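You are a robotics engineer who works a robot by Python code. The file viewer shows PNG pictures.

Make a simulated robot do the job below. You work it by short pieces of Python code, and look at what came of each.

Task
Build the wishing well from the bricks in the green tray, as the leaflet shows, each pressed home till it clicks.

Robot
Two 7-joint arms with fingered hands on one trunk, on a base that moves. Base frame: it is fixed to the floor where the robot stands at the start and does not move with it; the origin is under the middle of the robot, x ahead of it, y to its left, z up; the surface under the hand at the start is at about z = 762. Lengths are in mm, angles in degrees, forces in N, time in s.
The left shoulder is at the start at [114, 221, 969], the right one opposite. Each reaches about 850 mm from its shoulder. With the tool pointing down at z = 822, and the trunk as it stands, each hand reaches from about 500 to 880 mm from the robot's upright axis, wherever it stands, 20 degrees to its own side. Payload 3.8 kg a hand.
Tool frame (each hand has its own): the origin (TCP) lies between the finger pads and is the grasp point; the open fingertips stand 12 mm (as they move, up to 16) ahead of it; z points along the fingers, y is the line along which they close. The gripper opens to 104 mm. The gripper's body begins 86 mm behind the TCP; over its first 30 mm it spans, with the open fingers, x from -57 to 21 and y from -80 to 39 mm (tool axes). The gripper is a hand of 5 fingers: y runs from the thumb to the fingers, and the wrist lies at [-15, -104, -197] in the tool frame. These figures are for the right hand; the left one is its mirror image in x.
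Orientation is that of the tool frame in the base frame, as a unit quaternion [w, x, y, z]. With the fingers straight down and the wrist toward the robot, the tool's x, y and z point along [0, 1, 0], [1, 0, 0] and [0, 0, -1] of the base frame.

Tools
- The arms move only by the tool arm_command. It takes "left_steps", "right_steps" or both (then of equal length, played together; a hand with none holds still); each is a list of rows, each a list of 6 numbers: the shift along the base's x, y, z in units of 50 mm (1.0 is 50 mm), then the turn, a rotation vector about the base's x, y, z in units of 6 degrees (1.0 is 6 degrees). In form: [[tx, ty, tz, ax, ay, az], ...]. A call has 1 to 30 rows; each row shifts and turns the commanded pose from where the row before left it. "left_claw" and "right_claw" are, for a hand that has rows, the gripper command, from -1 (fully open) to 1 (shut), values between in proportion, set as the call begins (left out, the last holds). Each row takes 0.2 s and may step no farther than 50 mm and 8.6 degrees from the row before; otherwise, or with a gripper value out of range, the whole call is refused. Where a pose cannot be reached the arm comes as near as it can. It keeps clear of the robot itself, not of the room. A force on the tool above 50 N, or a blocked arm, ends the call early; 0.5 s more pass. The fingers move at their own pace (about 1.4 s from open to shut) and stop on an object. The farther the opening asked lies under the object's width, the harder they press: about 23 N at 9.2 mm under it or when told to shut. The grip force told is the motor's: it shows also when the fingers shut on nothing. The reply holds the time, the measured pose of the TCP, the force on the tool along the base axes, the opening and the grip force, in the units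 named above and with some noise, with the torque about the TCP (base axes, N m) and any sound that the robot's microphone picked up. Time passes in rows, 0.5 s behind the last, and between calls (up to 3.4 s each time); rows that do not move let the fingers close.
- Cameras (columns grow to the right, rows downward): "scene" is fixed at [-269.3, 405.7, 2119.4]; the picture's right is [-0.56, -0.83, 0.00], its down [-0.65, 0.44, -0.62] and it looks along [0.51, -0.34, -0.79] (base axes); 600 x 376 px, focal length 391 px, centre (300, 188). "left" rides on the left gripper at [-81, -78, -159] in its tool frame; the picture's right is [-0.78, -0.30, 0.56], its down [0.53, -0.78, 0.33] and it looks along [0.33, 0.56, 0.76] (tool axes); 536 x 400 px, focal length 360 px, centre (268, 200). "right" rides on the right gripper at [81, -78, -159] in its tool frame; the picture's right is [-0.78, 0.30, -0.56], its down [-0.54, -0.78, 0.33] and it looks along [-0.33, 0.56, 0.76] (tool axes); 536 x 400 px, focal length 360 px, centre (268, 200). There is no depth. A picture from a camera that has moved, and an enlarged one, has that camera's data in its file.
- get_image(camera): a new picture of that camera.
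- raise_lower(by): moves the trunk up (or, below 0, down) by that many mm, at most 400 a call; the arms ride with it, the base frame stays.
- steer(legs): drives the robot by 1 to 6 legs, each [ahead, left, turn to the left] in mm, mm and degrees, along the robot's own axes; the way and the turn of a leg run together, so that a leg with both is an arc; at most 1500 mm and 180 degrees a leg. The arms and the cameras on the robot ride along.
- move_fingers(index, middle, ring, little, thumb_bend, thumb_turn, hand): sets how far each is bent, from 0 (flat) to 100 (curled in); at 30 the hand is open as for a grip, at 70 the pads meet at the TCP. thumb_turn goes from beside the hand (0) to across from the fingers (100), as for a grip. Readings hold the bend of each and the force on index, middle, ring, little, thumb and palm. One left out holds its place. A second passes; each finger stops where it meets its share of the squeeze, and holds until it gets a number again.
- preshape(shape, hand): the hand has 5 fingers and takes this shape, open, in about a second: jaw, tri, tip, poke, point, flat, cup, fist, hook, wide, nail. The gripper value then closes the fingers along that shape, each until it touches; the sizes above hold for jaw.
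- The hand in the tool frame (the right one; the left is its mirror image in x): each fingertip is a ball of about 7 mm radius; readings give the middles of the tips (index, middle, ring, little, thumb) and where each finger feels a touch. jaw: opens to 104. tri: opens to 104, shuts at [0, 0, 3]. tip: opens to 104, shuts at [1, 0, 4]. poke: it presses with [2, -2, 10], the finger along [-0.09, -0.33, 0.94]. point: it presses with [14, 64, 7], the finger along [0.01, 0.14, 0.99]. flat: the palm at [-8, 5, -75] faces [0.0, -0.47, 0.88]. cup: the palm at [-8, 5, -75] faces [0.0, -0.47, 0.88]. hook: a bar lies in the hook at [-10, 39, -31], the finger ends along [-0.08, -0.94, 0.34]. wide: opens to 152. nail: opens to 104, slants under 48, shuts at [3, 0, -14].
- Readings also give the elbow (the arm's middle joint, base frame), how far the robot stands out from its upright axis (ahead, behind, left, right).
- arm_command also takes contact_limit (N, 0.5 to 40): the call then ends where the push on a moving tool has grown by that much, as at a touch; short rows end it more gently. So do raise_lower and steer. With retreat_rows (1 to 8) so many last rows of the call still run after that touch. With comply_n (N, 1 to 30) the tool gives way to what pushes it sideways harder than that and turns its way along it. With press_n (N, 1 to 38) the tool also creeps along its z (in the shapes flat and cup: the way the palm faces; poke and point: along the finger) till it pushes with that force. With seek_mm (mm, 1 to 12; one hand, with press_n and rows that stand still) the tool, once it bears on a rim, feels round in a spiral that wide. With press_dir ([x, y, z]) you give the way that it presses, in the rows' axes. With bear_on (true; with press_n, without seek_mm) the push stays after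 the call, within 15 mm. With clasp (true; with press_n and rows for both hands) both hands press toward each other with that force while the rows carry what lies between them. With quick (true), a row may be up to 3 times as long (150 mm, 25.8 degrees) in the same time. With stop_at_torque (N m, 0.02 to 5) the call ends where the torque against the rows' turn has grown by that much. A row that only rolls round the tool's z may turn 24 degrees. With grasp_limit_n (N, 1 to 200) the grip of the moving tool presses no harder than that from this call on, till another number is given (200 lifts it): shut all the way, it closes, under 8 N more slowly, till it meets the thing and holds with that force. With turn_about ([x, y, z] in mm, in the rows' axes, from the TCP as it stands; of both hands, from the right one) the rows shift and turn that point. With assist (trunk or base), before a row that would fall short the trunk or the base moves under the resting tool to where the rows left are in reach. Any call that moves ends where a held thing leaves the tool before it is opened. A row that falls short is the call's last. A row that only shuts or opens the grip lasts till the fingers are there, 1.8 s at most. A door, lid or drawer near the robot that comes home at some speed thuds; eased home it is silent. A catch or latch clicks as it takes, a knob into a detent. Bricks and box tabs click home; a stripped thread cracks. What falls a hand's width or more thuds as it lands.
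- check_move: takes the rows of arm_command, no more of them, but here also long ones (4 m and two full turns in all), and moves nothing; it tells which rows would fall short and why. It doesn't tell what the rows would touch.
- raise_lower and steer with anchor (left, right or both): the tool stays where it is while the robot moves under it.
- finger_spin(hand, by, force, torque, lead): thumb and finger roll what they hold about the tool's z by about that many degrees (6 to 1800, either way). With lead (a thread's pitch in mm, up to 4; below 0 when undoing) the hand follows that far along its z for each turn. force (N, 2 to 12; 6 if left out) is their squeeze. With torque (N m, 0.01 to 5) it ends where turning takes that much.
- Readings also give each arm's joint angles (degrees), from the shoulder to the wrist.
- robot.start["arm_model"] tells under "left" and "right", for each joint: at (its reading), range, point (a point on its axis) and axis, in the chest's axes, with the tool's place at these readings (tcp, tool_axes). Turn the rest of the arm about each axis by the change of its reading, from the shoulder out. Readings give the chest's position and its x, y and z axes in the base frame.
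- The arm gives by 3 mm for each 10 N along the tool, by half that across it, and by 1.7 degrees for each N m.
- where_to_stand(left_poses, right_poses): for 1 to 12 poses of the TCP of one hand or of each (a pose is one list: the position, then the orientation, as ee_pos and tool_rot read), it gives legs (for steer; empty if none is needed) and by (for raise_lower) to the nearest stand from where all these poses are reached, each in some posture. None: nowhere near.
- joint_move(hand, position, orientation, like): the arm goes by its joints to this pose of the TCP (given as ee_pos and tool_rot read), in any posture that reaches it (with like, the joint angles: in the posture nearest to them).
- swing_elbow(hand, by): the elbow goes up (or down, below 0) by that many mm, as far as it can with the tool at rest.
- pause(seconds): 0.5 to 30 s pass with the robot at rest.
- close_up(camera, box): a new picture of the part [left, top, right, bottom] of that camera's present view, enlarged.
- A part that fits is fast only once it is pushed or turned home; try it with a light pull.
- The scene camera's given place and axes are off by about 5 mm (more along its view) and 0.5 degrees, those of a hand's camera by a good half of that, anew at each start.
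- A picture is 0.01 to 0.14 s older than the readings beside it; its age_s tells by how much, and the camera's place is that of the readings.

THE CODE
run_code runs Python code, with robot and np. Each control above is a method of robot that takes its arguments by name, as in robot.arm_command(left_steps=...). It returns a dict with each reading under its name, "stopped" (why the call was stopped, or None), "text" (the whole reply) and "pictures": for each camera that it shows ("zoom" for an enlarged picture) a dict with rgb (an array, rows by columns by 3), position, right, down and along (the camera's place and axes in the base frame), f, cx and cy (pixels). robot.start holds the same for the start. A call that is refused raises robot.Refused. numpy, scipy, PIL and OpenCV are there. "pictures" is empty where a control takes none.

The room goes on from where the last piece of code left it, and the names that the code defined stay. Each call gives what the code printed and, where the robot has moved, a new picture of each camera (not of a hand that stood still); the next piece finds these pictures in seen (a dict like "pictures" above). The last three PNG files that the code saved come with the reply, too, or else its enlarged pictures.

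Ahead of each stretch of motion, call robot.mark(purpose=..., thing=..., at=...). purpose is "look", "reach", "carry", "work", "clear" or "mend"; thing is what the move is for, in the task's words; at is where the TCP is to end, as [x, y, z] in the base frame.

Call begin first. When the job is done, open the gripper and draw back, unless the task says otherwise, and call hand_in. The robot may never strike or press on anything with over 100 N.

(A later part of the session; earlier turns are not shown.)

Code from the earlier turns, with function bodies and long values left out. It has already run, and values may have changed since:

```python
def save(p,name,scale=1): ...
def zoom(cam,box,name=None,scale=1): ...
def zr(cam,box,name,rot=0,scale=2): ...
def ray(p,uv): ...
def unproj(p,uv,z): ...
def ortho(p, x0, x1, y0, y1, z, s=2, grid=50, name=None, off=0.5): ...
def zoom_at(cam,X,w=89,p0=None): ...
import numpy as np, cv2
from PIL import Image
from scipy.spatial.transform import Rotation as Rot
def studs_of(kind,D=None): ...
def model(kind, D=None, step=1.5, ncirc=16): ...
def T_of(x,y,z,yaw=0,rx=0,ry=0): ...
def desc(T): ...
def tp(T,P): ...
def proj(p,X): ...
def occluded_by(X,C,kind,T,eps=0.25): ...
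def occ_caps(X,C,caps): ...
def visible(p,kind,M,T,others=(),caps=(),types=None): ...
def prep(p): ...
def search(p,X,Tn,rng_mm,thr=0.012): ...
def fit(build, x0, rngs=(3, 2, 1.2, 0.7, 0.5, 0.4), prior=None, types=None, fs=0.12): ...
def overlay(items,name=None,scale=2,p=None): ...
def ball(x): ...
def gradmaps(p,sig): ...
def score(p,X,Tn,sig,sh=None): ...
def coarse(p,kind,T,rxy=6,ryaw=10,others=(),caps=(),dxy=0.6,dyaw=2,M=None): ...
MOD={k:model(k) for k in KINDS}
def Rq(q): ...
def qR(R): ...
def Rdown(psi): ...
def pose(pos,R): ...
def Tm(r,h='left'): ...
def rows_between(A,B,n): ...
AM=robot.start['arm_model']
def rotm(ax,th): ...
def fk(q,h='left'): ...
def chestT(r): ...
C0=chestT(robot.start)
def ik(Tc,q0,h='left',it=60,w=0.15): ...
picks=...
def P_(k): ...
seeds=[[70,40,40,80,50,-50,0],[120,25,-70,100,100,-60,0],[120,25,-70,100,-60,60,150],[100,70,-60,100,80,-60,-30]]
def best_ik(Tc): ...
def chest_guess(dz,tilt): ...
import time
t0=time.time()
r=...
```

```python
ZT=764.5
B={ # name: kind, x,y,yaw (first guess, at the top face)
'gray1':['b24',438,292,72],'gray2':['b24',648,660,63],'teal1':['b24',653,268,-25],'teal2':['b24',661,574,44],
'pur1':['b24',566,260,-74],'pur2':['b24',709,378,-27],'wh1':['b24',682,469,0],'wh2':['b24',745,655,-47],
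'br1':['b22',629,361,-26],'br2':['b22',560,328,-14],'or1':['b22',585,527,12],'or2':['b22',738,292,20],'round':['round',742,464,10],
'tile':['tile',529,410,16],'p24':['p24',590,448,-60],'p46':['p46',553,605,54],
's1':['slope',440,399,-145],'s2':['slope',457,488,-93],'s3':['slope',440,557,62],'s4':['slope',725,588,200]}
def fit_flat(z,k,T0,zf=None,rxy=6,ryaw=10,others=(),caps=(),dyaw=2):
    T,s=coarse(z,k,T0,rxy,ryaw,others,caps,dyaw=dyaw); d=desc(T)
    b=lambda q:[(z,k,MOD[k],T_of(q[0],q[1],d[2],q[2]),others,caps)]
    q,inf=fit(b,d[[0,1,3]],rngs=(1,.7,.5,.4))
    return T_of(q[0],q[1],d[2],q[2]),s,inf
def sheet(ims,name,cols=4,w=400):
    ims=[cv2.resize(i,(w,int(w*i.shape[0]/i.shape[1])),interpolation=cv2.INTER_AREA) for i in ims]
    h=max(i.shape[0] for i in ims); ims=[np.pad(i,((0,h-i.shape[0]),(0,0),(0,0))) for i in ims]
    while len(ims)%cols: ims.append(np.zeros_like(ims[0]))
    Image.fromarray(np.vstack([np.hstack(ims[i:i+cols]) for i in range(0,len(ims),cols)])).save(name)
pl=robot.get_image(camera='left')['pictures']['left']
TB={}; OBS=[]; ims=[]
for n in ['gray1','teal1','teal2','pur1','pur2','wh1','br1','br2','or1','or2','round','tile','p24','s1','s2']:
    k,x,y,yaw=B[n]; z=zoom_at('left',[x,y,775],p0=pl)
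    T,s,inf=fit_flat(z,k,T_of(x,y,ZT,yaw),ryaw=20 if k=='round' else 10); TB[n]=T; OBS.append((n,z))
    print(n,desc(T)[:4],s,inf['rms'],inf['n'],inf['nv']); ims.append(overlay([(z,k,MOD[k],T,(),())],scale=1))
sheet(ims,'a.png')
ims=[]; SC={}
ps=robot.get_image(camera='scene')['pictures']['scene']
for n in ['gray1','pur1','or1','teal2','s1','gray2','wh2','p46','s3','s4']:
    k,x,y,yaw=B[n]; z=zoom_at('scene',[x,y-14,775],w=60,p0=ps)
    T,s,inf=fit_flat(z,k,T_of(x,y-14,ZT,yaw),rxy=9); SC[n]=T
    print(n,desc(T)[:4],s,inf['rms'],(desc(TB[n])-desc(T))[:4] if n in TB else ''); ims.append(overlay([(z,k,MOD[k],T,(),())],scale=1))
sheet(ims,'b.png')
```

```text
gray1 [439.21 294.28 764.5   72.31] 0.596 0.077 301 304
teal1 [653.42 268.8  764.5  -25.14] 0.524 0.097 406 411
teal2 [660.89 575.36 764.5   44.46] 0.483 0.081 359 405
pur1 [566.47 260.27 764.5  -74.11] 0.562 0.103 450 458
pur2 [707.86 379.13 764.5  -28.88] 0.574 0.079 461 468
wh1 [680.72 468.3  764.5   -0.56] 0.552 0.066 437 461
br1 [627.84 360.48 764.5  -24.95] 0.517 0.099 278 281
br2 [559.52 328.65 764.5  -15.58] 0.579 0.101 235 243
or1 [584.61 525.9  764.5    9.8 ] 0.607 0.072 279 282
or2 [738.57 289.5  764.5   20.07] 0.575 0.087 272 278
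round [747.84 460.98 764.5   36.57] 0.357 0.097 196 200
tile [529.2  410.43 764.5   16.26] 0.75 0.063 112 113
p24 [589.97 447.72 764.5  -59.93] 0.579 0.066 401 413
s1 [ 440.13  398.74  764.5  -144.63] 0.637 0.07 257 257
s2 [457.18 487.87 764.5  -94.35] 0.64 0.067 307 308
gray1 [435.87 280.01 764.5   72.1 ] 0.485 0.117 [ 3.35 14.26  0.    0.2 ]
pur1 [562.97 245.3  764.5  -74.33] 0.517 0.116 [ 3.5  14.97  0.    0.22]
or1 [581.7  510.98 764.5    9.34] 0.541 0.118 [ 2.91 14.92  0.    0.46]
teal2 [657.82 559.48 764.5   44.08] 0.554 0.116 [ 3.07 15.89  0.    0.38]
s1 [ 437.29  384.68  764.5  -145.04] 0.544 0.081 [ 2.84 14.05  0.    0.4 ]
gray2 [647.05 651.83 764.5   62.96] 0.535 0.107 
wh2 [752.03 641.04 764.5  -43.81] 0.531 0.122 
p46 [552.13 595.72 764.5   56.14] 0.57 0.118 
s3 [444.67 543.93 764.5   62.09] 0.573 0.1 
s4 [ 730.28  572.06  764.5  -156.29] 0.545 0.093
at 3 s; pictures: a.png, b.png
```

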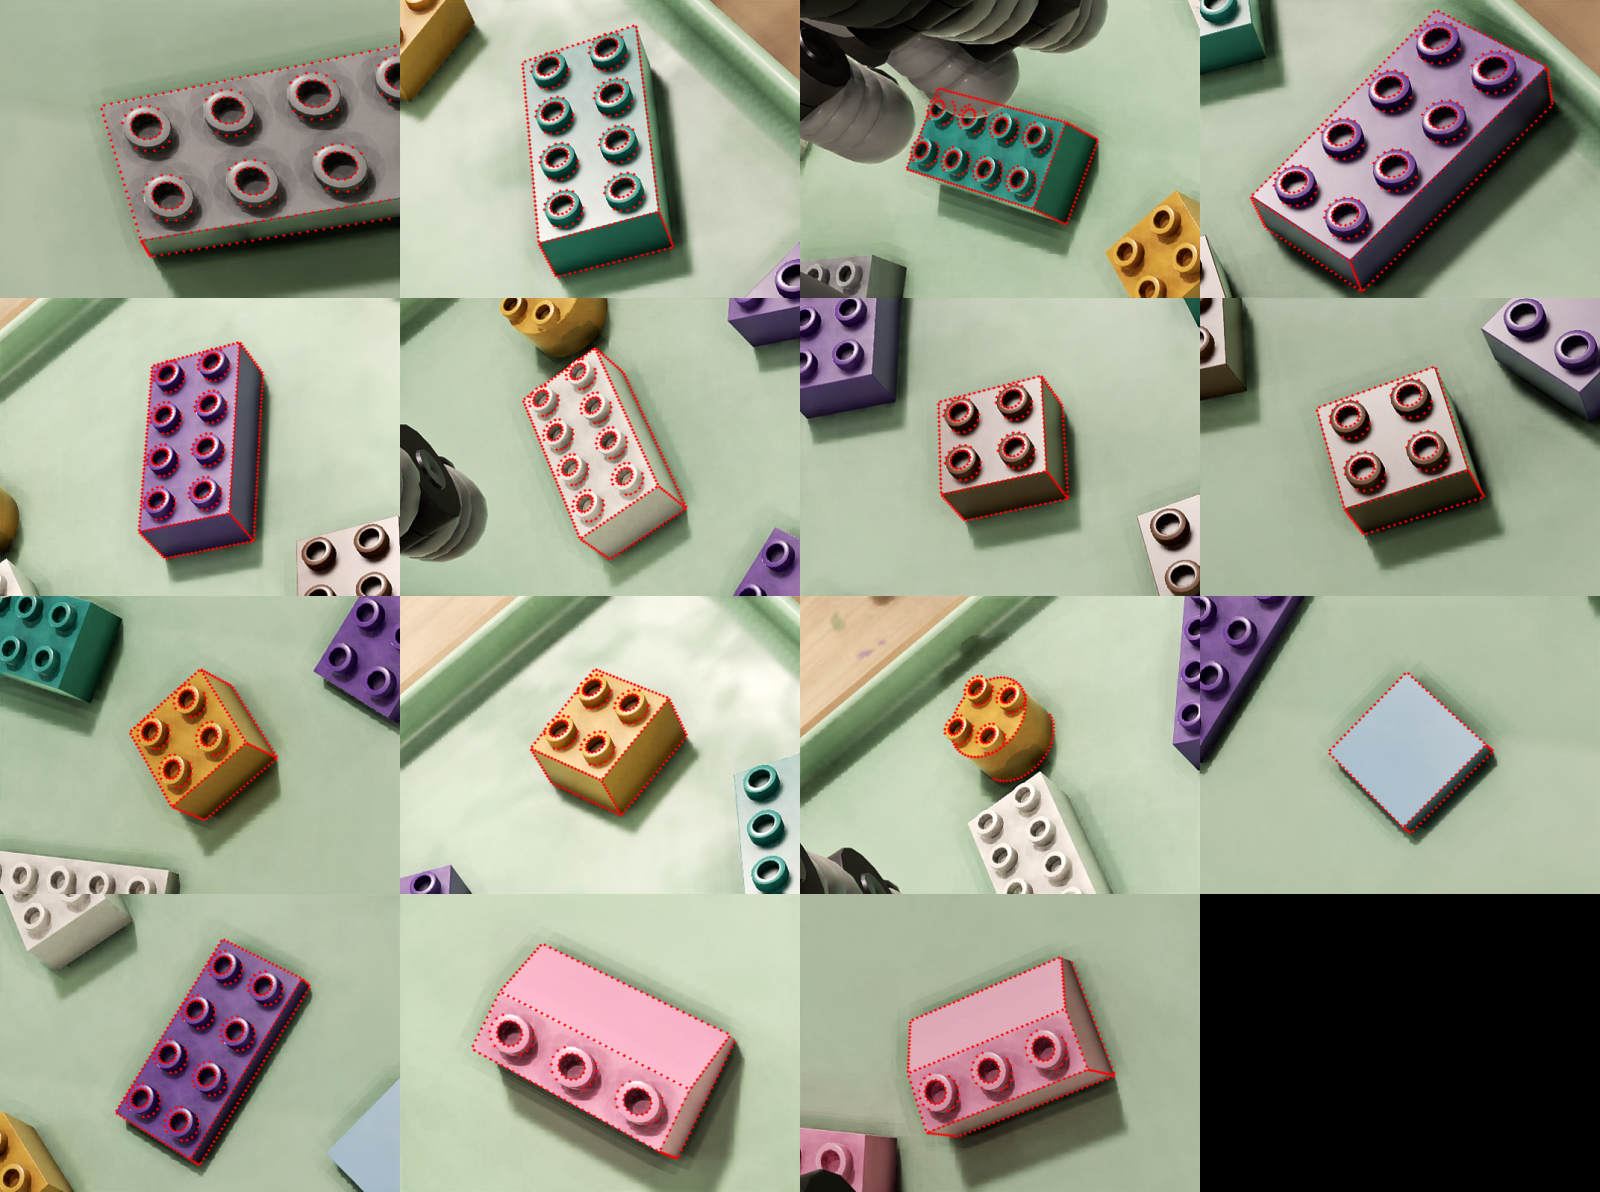

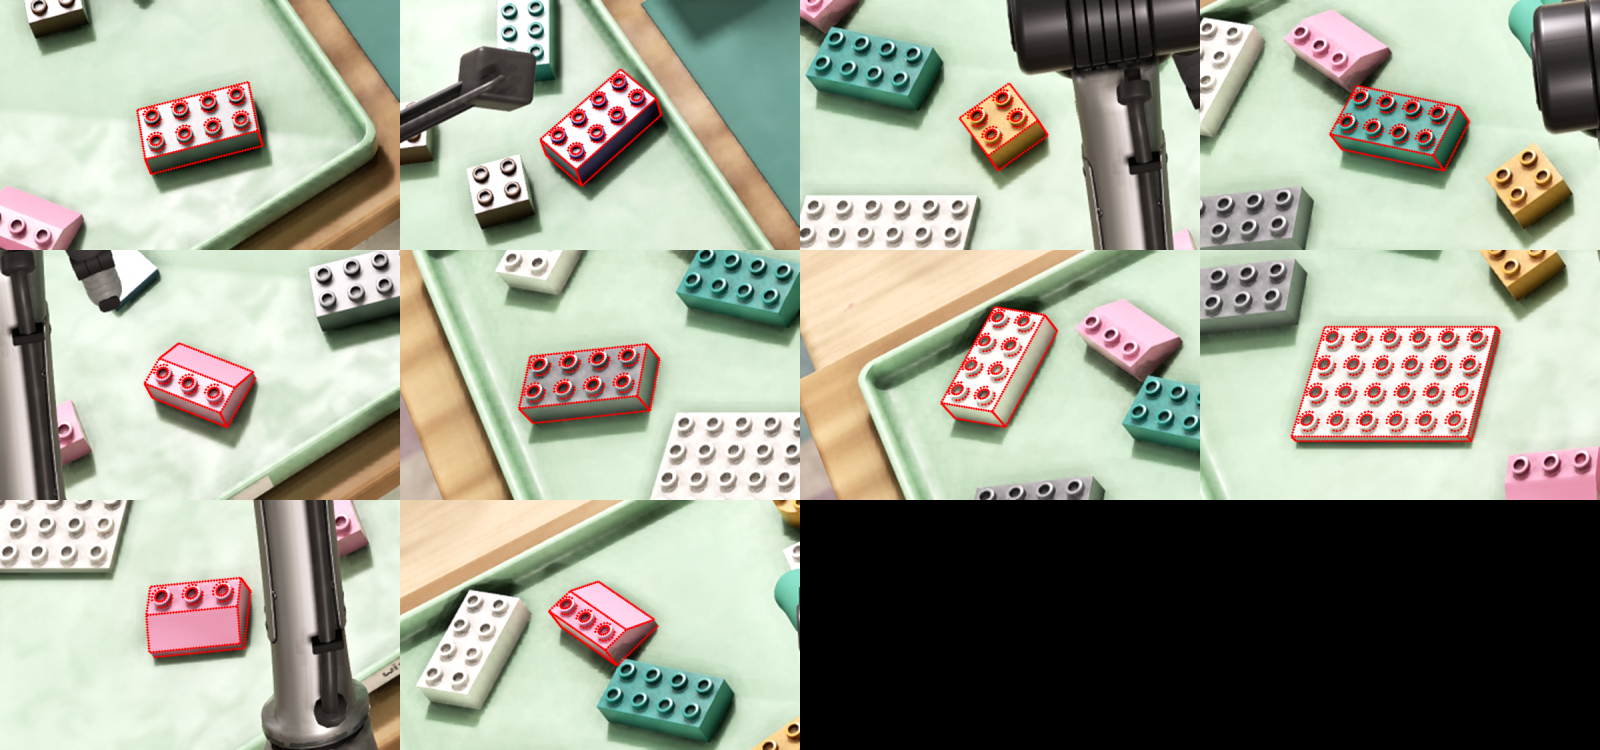

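```python
for n in ['gray2','wh2','p46','s3','s4']:
    d=desc(SC[n]); TB[n]=T_of(d[0]+3,d[1]+15.5,ZT,d[3]+0.35)
z=zoom_at('scene',[500,-190,765],w=60,p0=ps)
Tp,s,inf=fit_flat(z,'base',T_of(476,-191,762,-2),rxy=6,ryaw=4); print(desc(Tp),s,inf['rms']); Tp_sc=Tp
overlay([(z,'base',MOD['base'],Tp,(),())],'a.png')
pr=robot.get_image(camera='right')['pictures']['right']
zr_=zoom('right',[150,320,257,400]); OBSR=[('base',zr_)]
Tp2,s,inf=fit_flat(zr_,'base',T_of(479,-178,762,-2),rxy=7,ryaw=4); print(desc(Tp2),s,inf['rms'])
overlay([(zr_,'base',MOD['base'],Tp2,(),())],'b.png')
def tri(obs):
    A=np.zeros((3,3));b=np.zeros(3)
    for p,uv in obs:
        d=ray(p,np.array(uv,float)); d/=np.linalg.norm(d); M=np.eye(3)-np.outer(d,d); A+=M; b+=M@p['position']
    return np.linalg.solve(A,b)
print('leaflet bottom left',tri([(ps,(226,204.5)),(pr,(36,101))]))
print('stand foot',tri([(ps,(224.5,218)),(pr,(28,134))]))
bl=tri([(ps,(226,204.5)),(pr,(36,101))])
for uv in [(196,136),(289,93)]:
    print([unproj(ps,np.array(uv,float),z_).round() for z_ in (1050,1100,1150)])
robot.mark(purpose='reach',thing='grey 2x4 brick in the tray',at=[439,294,860])
r=robot.raise_lower(by=200); print(r['text'])
```

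```text
[ 472.96 -189.61  762.     -2.41    0.      0.  ] 0.224 0.126
[ 471.16 -174.85  762.     -2.05    0.      0.  ] 0.198 0.107
leaflet bottom left [626.87 151.24 881.89]
stand foot [645.76 165.8  775.76]
[array([ 862.,  132., 1050.]), array([ 810.,  145., 1100.]), array([ 757.,  158., 1150.])]
[array([ 881., -309., 1050.]), array([ 827., -275., 1100.]), array([ 774., -242., 1150.])]
time_s: 5.5
left_ee_pos: [428.0, 417.4, 1234.4]
left_tool_rot: [0.0, 0.708, 0.706, 0.001]
left_ft_force: [0.4, -1.0, 0.2]
left_wrist_torque: [-0.01, 0.02, -0.02]
left_opening: 103.7
left_grip_force: 0.0
left_shape: jaw
left_bend: [30.0, 30.0, 30.0, 30.0, 30.0, 97.0]
left_finger forces: [0.1, 0.1, 0.0, 0.0, 0.1, 0.0]
left_fingertips: [[-5.7, 57.8, 3.5], [10.9, 59.1, 4.7], [28.5, 60.4, 0.6], [42.6, 56.2, -19.3], [0.4, -58.7, 2.6]]
left_joint angles: [22.8, 101.6, 14.8, 105.3, 99.2, -82.2, 18.0]
left_elbow: [41.7, 507.2, 1272.8]
right_ee_pos: [524.4, -27.5, 1246.0]
right_tool_rot: [-0.002, 0.706, 0.708, -0.001]
right_ft_force: [0.2, 0.4, 0.2]
right_wrist_torque: [-0.04, 0.01, -0.03]
right_opening: 103.7
right_grip_force: 0.0
right_shape: jaw
right_bend: [30.0, 30.0, 30.0, 30.0, 30.0, 97.0]
right_finger forces: [0.0, 0.0, 0.0, 0.1, 0.0, 0.0]
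right_fingertips: [[5.8, 58.0, 3.1], [-11.0, 58.3, 3.8], [-28.6, 59.5, -0.1], [-43.1, 56.5, -19.6], [-0.6, -59.4, 2.0]]
right_joint angles: [116.0, 24.0, -74.8, 87.7, -105.1, 97.5, -119.4]
right_elbow: [293.8, -312.5, 1302.7]
trunk travel left (down, up): [-275.0, 181.0]
robot x, y, heading: [1.7, -1.4, 0.1]
stands out: [601.0, 334.0, 573.0, 386.0]
chest position: [-2.7, -0.9, 1201.2]
chest axes: [[0.9959, 0.0, -0.0905], [0.0, 1.0, -0.0001], [0.0905, 0.0001, 0.9959]]
at 6 s; pictures: scene, right, left, a.png, b.png
```

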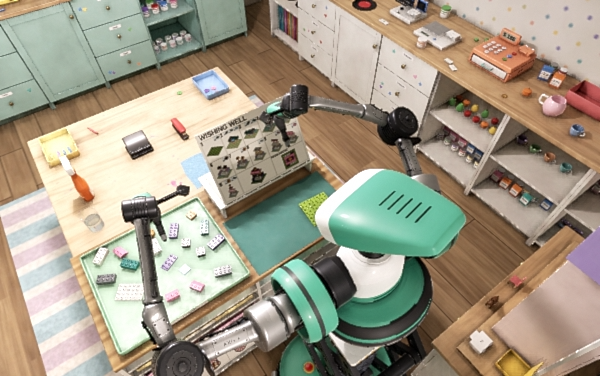

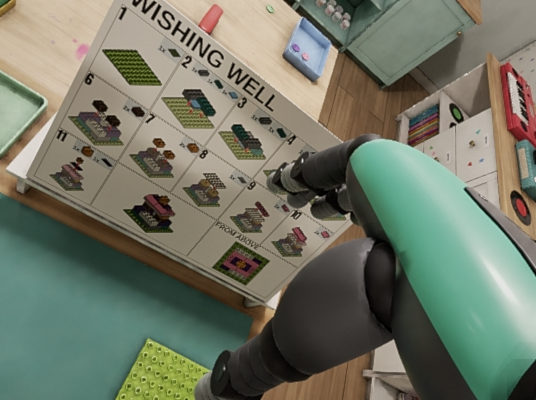

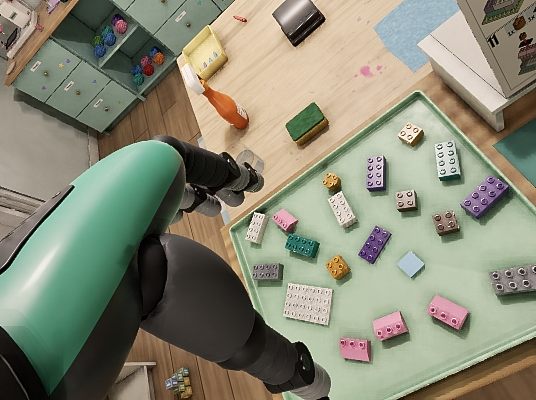

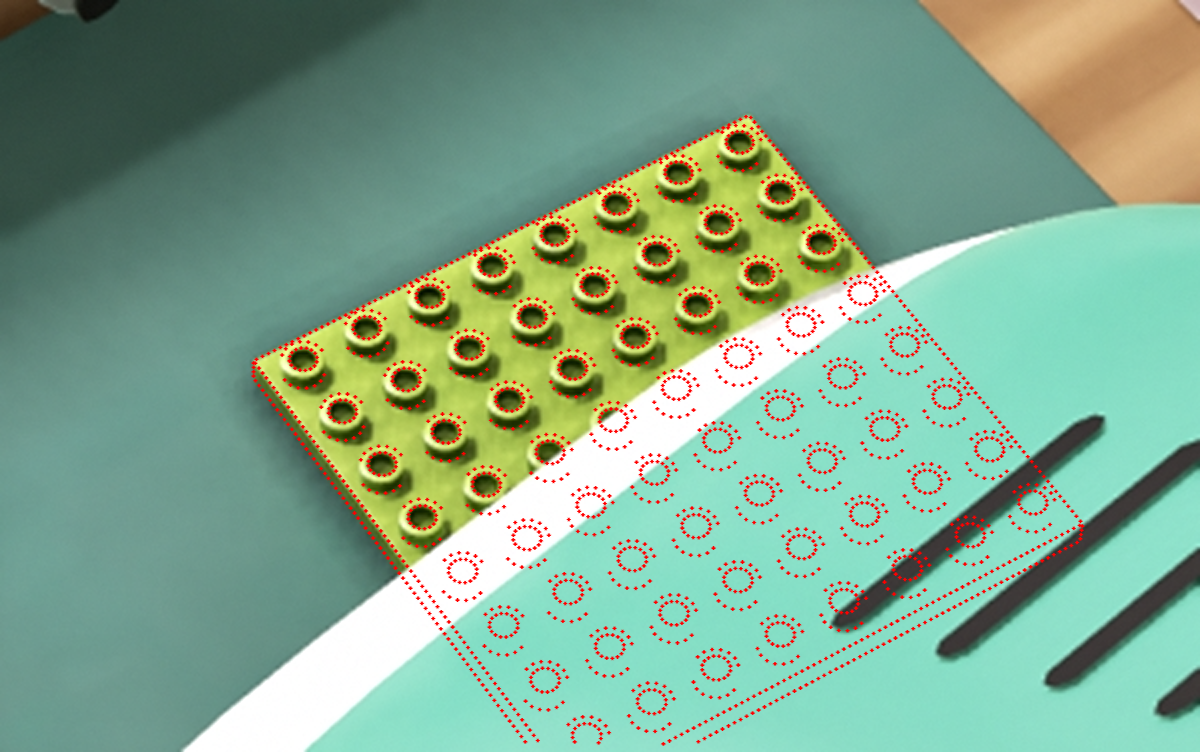

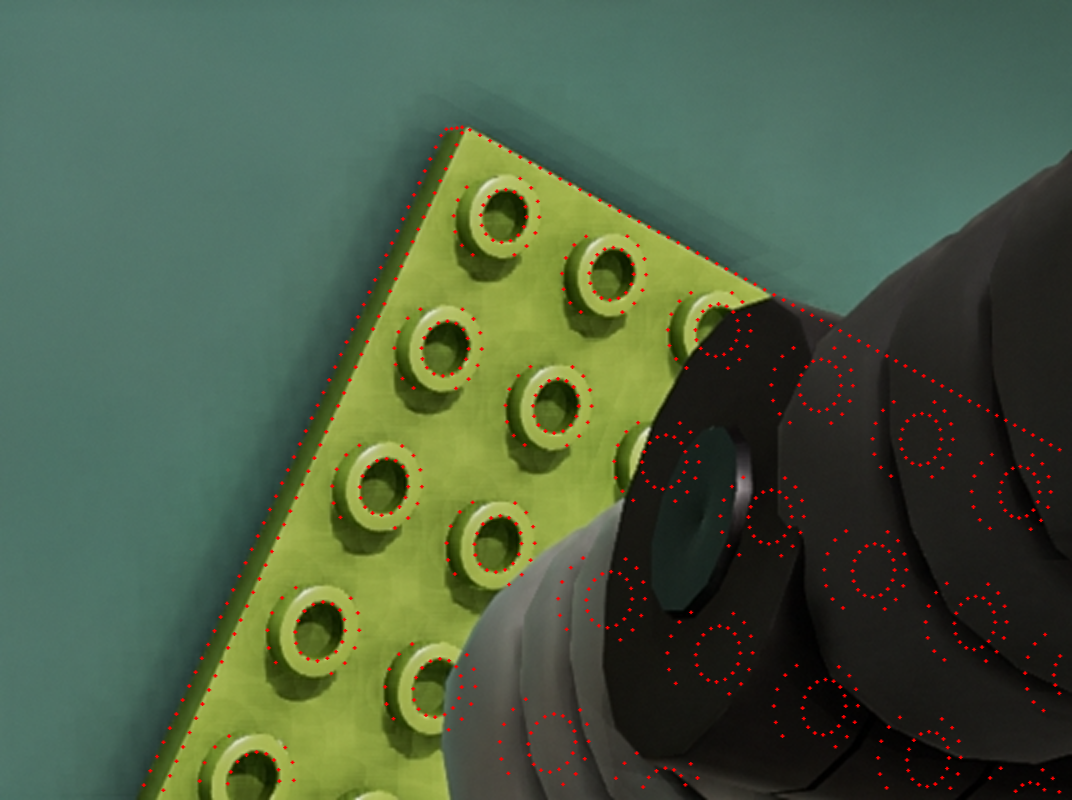

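```python
zr('right',[150,55,245,135],'a.png',28,1.6)
zr('right',[220,175,330,265],'b.png',28,1.6)
zr('right',[60,70,160,150],'c.png',28,1.6)
def camT(p): 
    R=np.array([p['right'],p['down'],p['along']]).T; U,_,V=np.linalg.svd(R); return pose(p['position'],U@V)
pl1=robot.get_image(camera='left')['pictures']['left']; pr1=robot.get_image(camera='right')['pictures']['right']
for a,b in [(Tm(robot.start),pl),(Tm(r),pl1),(Tm(robot.start,'right'),pr),(Tm(r,'right'),pr1)]:
    X=np.linalg.inv(a)@camT(b); print(X[:3,3],np.degrees(Rot.from_matrix(X[:3,:3]).as_rotvec()))
R1=r
for n in TB:
    k=B[n][0]; z=zoom_at('left',TB[n][:3,3]+[0,0,10],p0=pl1)
    T,s,inf=fit_flat(z,k,TB[n],rxy=4,ryaw=2); OBS.append((n,z))
    print(n,(desc(T)-desc(TB[n]))[:4],s,inf['rms'])
OBSR.append(('base',zoom('right',[110,320,217,400])))
```

```text
[ -81.57  -78.47 -160.13] [ -38.62  -38.45 -143.66]
[ -81.1   -78.85 -158.73] [ -38.77  -38.68 -143.61]
[  79.   -78.7 -159. ] [-38.48  38.41 143.55]
[  80.04  -78.44 -157.76] [-38.64  38.51 143.68]
gray1 [ 2.36  0.27  0.   -0.02] 0.593 0.071
teal1 [ 2.54  0.08  0.   -0.09] 0.511 0.105
teal2 [2.45 0.22 0.   0.  ] 0.624 0.086
pur1 [ 2.56  0.13  0.   -0.06] 0.483 0.092
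pur2 [ 2.44  0.17  0.   -0.03] 0.541 0.094
wh1 [ 2.47  0.23  0.   -0.06] 0.569 0.073
br1 [ 2.49  0.19  0.   -0.15] 0.554 0.11
br2 [2.66 0.28 0.   0.06] 0.446 0.078
or1 [ 2.49  0.36  0.   -0.09] 0.591 0.068
or2 [2.57 0.11 0.   0.06] 0.607 0.095
round [2.43 0.2  0.   0.03] 0.5 0.09
tile [ 2.47  0.35  0.   -0.06] 0.731 0.061
p24 [ 2.5   0.31  0.   -0.02] 0.544 0.07
s1 [ 2.4   0.45  0.   -0.05] 0.65 0.069
s2 [ 2.42  0.54  0.   -0.03] 0.586 0.068
gray2 [ 2.44  0.88  0.   -0.07] 0.552 0.092
wh2 [ 2.91  1.65  0.   -0.17] 0.604 0.1
p46 [ 1.96  0.14  0.   -0.04] 0.624 0.09
s3 [ 1.74 -0.83  0.   -0.22] 0.614 0.074
s4 [ 3.06  1.25  0.   -0.03] 0.589 0.094
at 6 s; pictures: a.png, b.png, c.png
```

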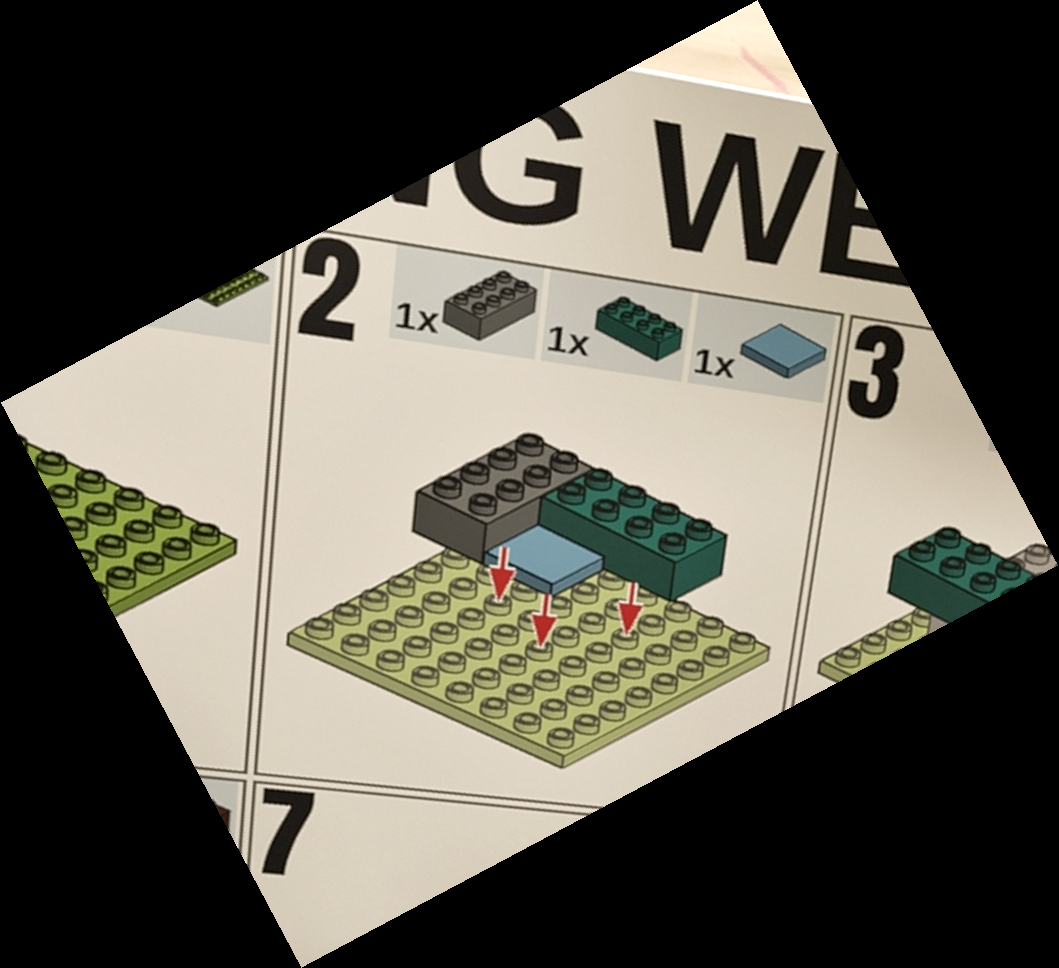

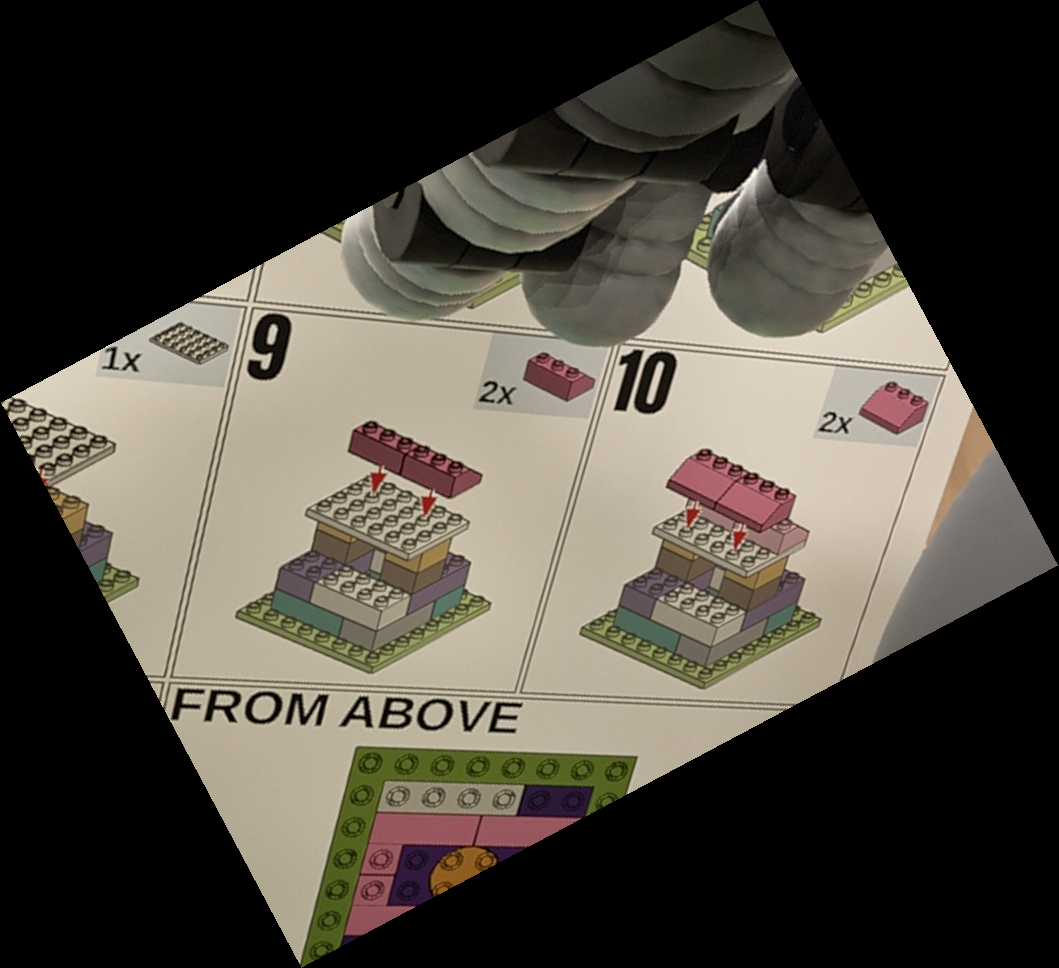

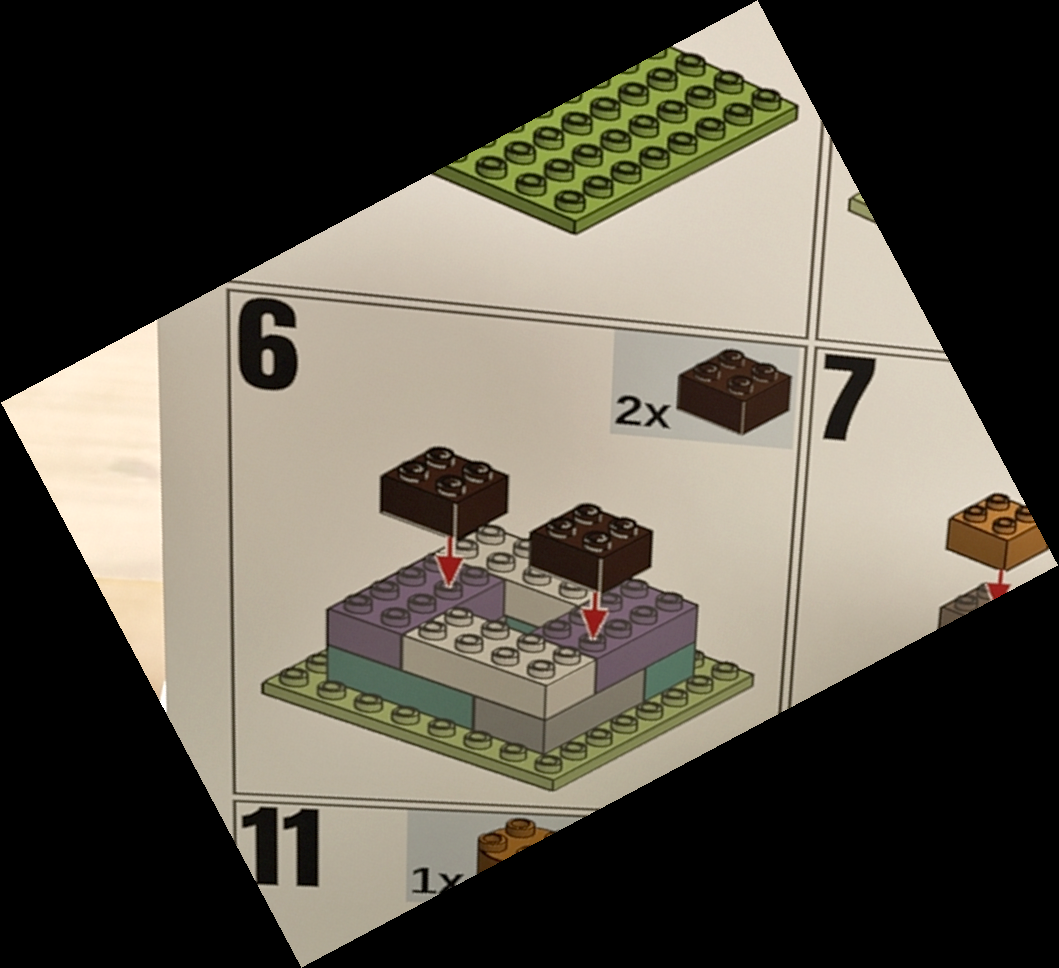

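```python
C1=np.linalg.inv(T_of(1.7,-1.4,0,0.1))@chestT(R1)
picks={'gray1':(439,294,-18),'gray2':(650,667,-27),'teal1':(654,269,65),'teal2':(661,575,-46),'pur1':(567,260,16),'pur2':(709,378,61),'wh1':(682,469,-90),'wh2':(755,657,46),'or2':(738,292,20),'round':(748,461,-8),'p46':(555,611,-34),'tile':(529,410,16),'s1':(440,399,35),'s4':(733,588,24),'s2':(457,488,-94),'s3':(447,559,62),'pl0':(475,-200,0),'pl90':(475,-205,-90)}
seeds=[[70,20,-70,80,50,-70,50],[40,50,-20,90,60,-50,0]]
res=[]
for y in (125,175,225,275):
  for hd in (-20,-30,-40,-50,-60):
    Ci=np.linalg.inv(T_of(25,y,0,hd)@C1); m={}
    for k,(x_,y_,psi) in picks.items():
        q,e,mg=best_ik(Ci@pose([x_,y_,780],Rdown(psi))); m[k]=-e if e>2 else mg
    w=sorted(m.items(),key=lambda a:a[1])[:5]
    print(y,hd,[(k,int(v)) for k,v in w],int(m['pl0']),int(m['pl90']))
```

```text
125 -20 [('wh1', -38), ('wh2', -26), ('gray2', -15), ('pl0', 3), ('gray1', 11)] 3 18
125 -30 [('wh1', -20), ('gray1', 7), ('s1', 8), ('gray2', 8), ('wh2', 8)] 18 34
125 -40 [('gray2', -3), ('wh1', -3), ('gray1', 5), ('s1', 5), ('s2', 18)] 23 50
125 -50 [('gray2', -16), ('gray1', 4), ('s1', 5), ('wh1', 8), ('s3', 13)] 20 56
125 -60 [('gray2', -38), ('wh1', -10), ('s1', 3), ('s3', 5), ('gray1', 6)] 17 46
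175 -20 [('pl0', -292), ('pl90', -60), ('wh1', -19), ('gray1', 11), ('s1', 11)] -292 -60
175 -30 [('pl0', 2), ('gray1', 6), ('s1', 7), ('teal1', 14), ('s3', 17)] 2 22
175 -40 [('gray1', 3), ('s1', 3), ('tile', 16), ('s3', 16), ('teal1', 17)] 21 39
175 -50 [('gray1', 1), ('s1', 2), ('s3', 10), ('tile', 14), ('pur1', 17)] 23 55
175 -60 [('gray1', 2), ('s1', 3), ('s3', 4), ('pur1', 14), ('tile', 15)] 19 56
225 -20 [('pl0', -358), ('pl90', -156), ('wh1', 8), ('s1', 13), ('gray1', 13)] -358 -156
225 -30 [('pl0', -203), ('pl90', -21), ('s1', 7), ('gray1', 8), ('teal1', 11)] -203 -21
225 -40 [('pl0', -23), ('s1', 3), ('gray1', 3), ('s3', 12), ('teal1', 12)] -23 26
225 -50 [('gray1', 0), ('s1', 1), ('s3', 11), ('tile', 11), ('teal1', 18)] 24 45
225 -60 [('gray1', -3), ('s1', 0), ('s3', 9), ('tile', 11), ('pur1', 15)] 23 61
275 -20 [('pl0', -401), ('pl90', -241), ('s1', 16), ('teal1', 16), ('gray1', 17)] -401 -241
275 -30 [('pl0', -289), ('pl90', -106), ('s1', 10), ('gray1', 11), ('teal1', 11)] -289 -106
275 -40 [('pl0', -132), ('pl90', -29), ('s1', 5), ('gray1', 5), ('s3', 9)] -132 -29
275 -50 [('pl0', -14), ('s1', 1), ('gray1', 1), ('s3', 8), ('tile', 10)] -14 31
275 -60 [('gray1', -8), ('s1', -6), ('s3', 3), ('tile', 9), ('pur1', 17)] 28 50
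at 6 s; pictures: none, as the robot has not moved
```

```python
TLc=Tm(R1)
def emu(st,W,start=None):
    E=T_of(1.7,-1.4,0,0.1)@np.linalg.inv(T_of(st[0],st[1],0,st[2])); cur=TLc; rows=[]
    for x,y,z_,psi in W:
        T=E@pose([x,y,z_],Rdown(psi)); rows+=rows_between(cur,T,1); cur=T
    r=robot.check_move(left_steps=rows)
    return r['text'].split('\n')[0][:260]
for st in [(25,175,-42),(15,160,-37)]:
    print(st)
    for k,(x,y,psi) in picks.items():
        if k[:2]=='pl': continue
        W=[(560,300,900,-20),(max(x,500),y,830,psi),(x,y,778,psi),(max(x,480),y,820,psi),(530,200,860,-30),(475,-175,860,-2),(475,-200,780,-2),(500,-100,860,-50),(475,-205,780,-92)]
        print(k,emu(st,W))
```

```text
(25, 175, -42)
gray1 every row is in reach
gray2 every row is in reach
teal1 every row is in reach
teal2 every row is in reach
pur1 every row is in reach
pur2 every row is in reach
wh1 every row is in reach
wh2 every row is in reach
or2 every row is in reach
round every row is in reach
p46 every row is in reach
tile every row is in reach
s1 every row is in reach
s4 every row is in reach
s2 every row is in reach
s3 every row is in reach
(15, 160, -37)
gray1 every row is in reach
gray2 every row is in reach
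teal1 every row is in reach
teal2 every row is in reach
pur1 every row is in reach
pur2 every row is in reach
wh1 every row is in reach
wh2 every row is in reach
or2 every row is in reach
round every row is in reach
p46 every row is in reach
tile every row is in reach
s1 every row is in reach
s4 every row is in reach
s2 every row is in reach
s3 every row is in reach
at 6 s; pictures: scene
```

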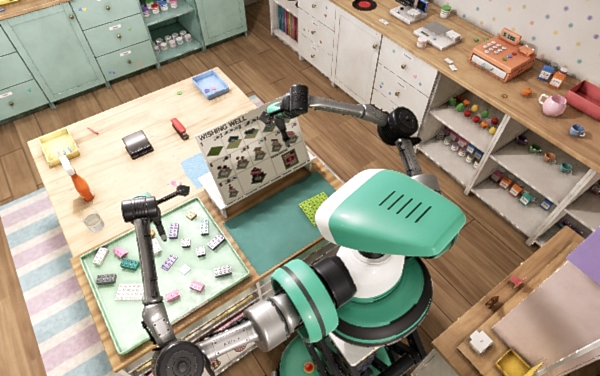

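```python
th=np.radians(-40); V=np.array([[np.sin(th)/th,-(1-np.cos(th))/th],[(1-np.cos(th))/th,np.sin(th)/th]])
al=np.linalg.solve(V,[16,169]); print(al)
robot.mark(purpose='reach',thing='bricks in the green tray',at=[614,212,1234])
r=robot.steer(legs=[[float(al[0]),float(al[1]),-40]]); print(r['text']); R2=r
```

```text
[-43.65 167.66]
time_s: 8.4
left_ee_pos: [612.0, 208.7, 1233.7]
left_tool_rot: [-0.002, 0.908, 0.418, -0.001]
left_ft_force: [-0.1, -1.1, -0.1]
left_wrist_torque: [0.01, 0.04, 0.01]
left_opening: 103.7
left_grip_force: 0.1
left_shape: jaw
left_bend: [30.0, 30.0, 30.0, 30.0, 30.0, 97.0]
left_finger forces: [0.0, 0.0, 0.0, 0.0, 0.0, 0.0]
left_fingertips: [[-5.7, 57.8, 3.5], [10.9, 59.1, 4.7], [28.5, 60.4, 0.6], [42.6, 56.2, -19.3], [0.4, -58.7, 2.6]]
left_joint angles: [22.1, 102.4, 15.1, 104.9, 100.0, -82.1, 17.8]
left_elbow: [377.2, 524.5, 1271.9]
right_ee_pos: [396.4, -194.5, 1247.6]
right_tool_rot: [0.0, 0.908, 0.419, 0.001]
right_ft_force: [-0.2, 0.2, -0.3]
right_wrist_torque: [-0.03, 0.01, 0.01]
right_opening: 103.7
right_grip_force: 0.0
right_shape: jaw
right_bend: [30.0, 30.0, 30.0, 30.0, 30.0, 97.0]
right_finger forces: [0.0, 0.1, 0.0, 0.0, 0.0, 0.1]
right_fingertips: [[5.8, 58.0, 3.1], [-11.0, 58.3, 3.8], [-28.6, 59.5, -0.1], [-43.1, 56.5, -19.6], [-0.6, -59.4, 2.0]]
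right_joint angles: [116.1, 24.0, -74.8, 87.6, -105.1, 97.6, -119.4]
right_elbow: [36.8, -261.8, 1307.4]
trunk travel left (down, up): [-273.0, 183.0]
robot x, y, heading: [17.4, 169.5, -40.6]
stands out: [600.0, 383.0, 573.0, 386.0]
chest position: [14.9, 170.7, 1200.5]
chest axes: [[0.757, -0.6472, -0.0897], [0.6498, 0.7601, -0.0003], [0.0684, -0.0581, 0.996]]
at 8 s; pictures: scene, right, left
```

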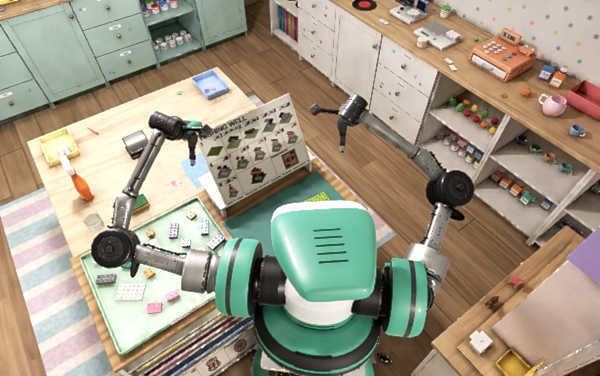

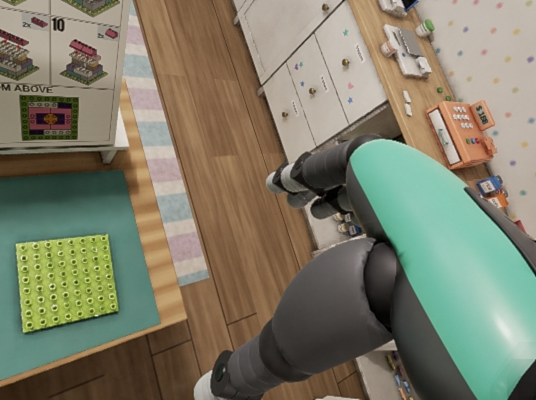

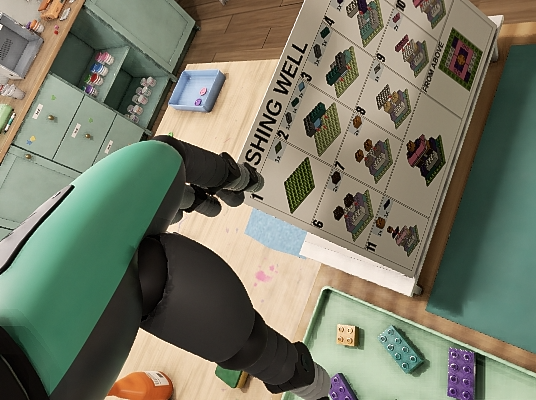

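```python
pl2=robot.get_image(camera='left')['pictures']['left']; pr2=robot.get_image(camera='right')['pictures']['right']
for a,b in [(Tm(R2),pl2),(Tm(R2,'right'),pr2)]:
    X=np.linalg.inv(a)@camT(b); print(X[:3,3],np.degrees(Rot.from_matrix(X[:3,:3]).as_rotvec()))
ims=[]
for n in ['or2','teal1','pur1']:
    k=B[n][0]; z=zoom_at('left',TB[n][:3,3]+[0,0,10],p0=pl2)
    T,s,inf=fit_flat(z,k,TB[n],rxy=7,ryaw=2); OBS.append((n,z)); print(n,(desc(T)-desc(TB[n]))[:4],s,inf['rms'])
z=zoom_at('right',[474,-175,768],w=150,p0=pr2); OBSR.append(('base',z))
Tp,s,inf=fit_flat(z,'base',T_of(474,-175,762,-2.2),rxy=7,ryaw=2); print(desc(Tp),s,inf['rms'])
q,inf=fit(lambda q:[(z,'base',MOD['base'],T_of(*q),(),())],desc(Tp)[:4],rngs=(1,.7,.5,.4)); print(q,inf['rms'],inf['sd'])
overlay([(z,'base',MOD['base'],T_of(*q),(),())],'a.png')
XR=np.linalg.inv(Tm(R2,'right'))@camT(pr2); XL=np.linalg.inv(Tm(R2))@camT(pl2)
Ci=np.linalg.inv(chestT(R2)); tgt=np.array([474,-175,805.])
def look_pose(Pc,tgt,px,roll):
    d=tgt-Pc; d/=np.linalg.norm(d); rt=np.cross(d,[0,0,1]); rt/=np.linalg.norm(rt); Rc=np.array([rt,np.cross(d,rt),d]).T
    Rc=Rc@Rot.from_euler('z',roll,degrees=True).as_matrix()
    v=np.array([(px[0]-268)/360,(px[1]-200)/360,1]); v/=np.linalg.norm(v); ax=np.cross(v,[0,0,1]); Rc=Rc@Rot.from_rotvec(ax/np.linalg.norm(ax)*np.arccos(v[2])).as_matrix()
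    return pose(Pc,Rc)@np.linalg.inv(XR)
for Pc in [(150,-250,950),(170,-300,960),(200,-340,960)]:
  for roll in (-30,0,30):
    T=look_pose(np.array(Pc,float),tgt,(130,200),roll)
    q,e,mg=ik(Ci@T,R2['right_joint angles'],'right',it=100)
    el=tp(chestT(R2),fk(q,'right')[1][3])
    print(Pc,roll,T[:3,3].round(),'tips',tp(T,[[6,65,10],[0,-66,10]]).round().tolist(),q.round(),round(e,1),round(mg),el.round())
```

```text
[ -80.95  -77.42 -159.54] [ -38.56  -38.64 -143.54]
[  82.36  -77.62 -158.42] [-38.78  38.29 143.65]
or2 [-1.67 -2.09  0.   -0.07] 0.602 0.089
teal1 [-1.1  -1.94  0.   -0.11] 0.494 0.089
pur1 [-0.82 -2.    0.    0.07] 0.555 0.086
[ 476.18 -172.48  762.     -2.67    0.      0.  ] 0.507 0.124
[ 475.85 -172.3   763.7    -2.67] 0.116 [0.02 0.02 0.12 0.01]
(150, -250, 950) -30 [ 328. -287.  881.] tips [[380.0, -269.0, 917.0], [287.0, -294.0, 829.0]] [  74.   62. -103.   93. -149.  -27. -139.] 0.0 15 [-145. -305. 1131.]
(150, -250, 950) 0 [ 311. -281.  845.] tips [[368.0, -292.0, 878.0], [266.0, -257.0, 803.0]] [  62.   62.  -96.   92. -137.  -25. -126.] 0.0 27 [-156. -296. 1106.]
(150, -250, 950) 30 [ 294. -258.  819.] tips [[349.0, -292.0, 834.0], [253.0, -209.0, 799.0]] [  47.   63.  -85.   96. -124.  -19. -116.] 0.0 40 [-177. -281. 1081.]
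(170, -300, 960) -30 [ 350. -308.  886.] tips [[400.0, -282.0, 921.0], [309.0, -323.0, 835.0]] [  34.   18.   -1.   65.  -89.   73. -172.] 312.4 0 [ -35. -196.  969.]
(170, -300, 960) 0 [ 331. -306.  851.] tips [[390.0, -307.0, 882.0], [282.0, -290.0, 809.0]] [  24.   18.    1.   71.  -89.   66. -172.] 218.6 0 [ -70. -169.  944.]
(170, -300, 960) 30 [ 310. -286.  825.] tips [[369.0, -310.0, 839.0], [261.0, -245.0, 805.0]] [  74.   57. -114.   83. -138.  -30.  -92.] 0.0 26 [-121. -305. 1120.]
(200, -340, 960) -30 [ 378. -321.  884.] tips [[424.0, -288.0, 918.0], [339.0, -342.0, 834.0]] [  65.   15.  -12.   14.  -82.   81. -172.] 400.1 0 [  55. -243. 1078.]
(200, -340, 960) 0 [ 359. -322.  850.] tips [[418.0, -314.0, 879.0], [308.0, -314.0, 808.0]] [  44.   16.   -3.   41.  -87.   75. -172.] 267.7 0 [   0. -215.  998.]
(200, -340, 960) 30 [ 335. -306.  824.] tips [[398.0, -321.0, 837.0], [280.0, -272.0, 804.0]] [  27.   19.   -4.   63.  -88.   66. -172.] 136.7 0 [ -62. -180.  952.]
at 8 s; pictures: a.png
```

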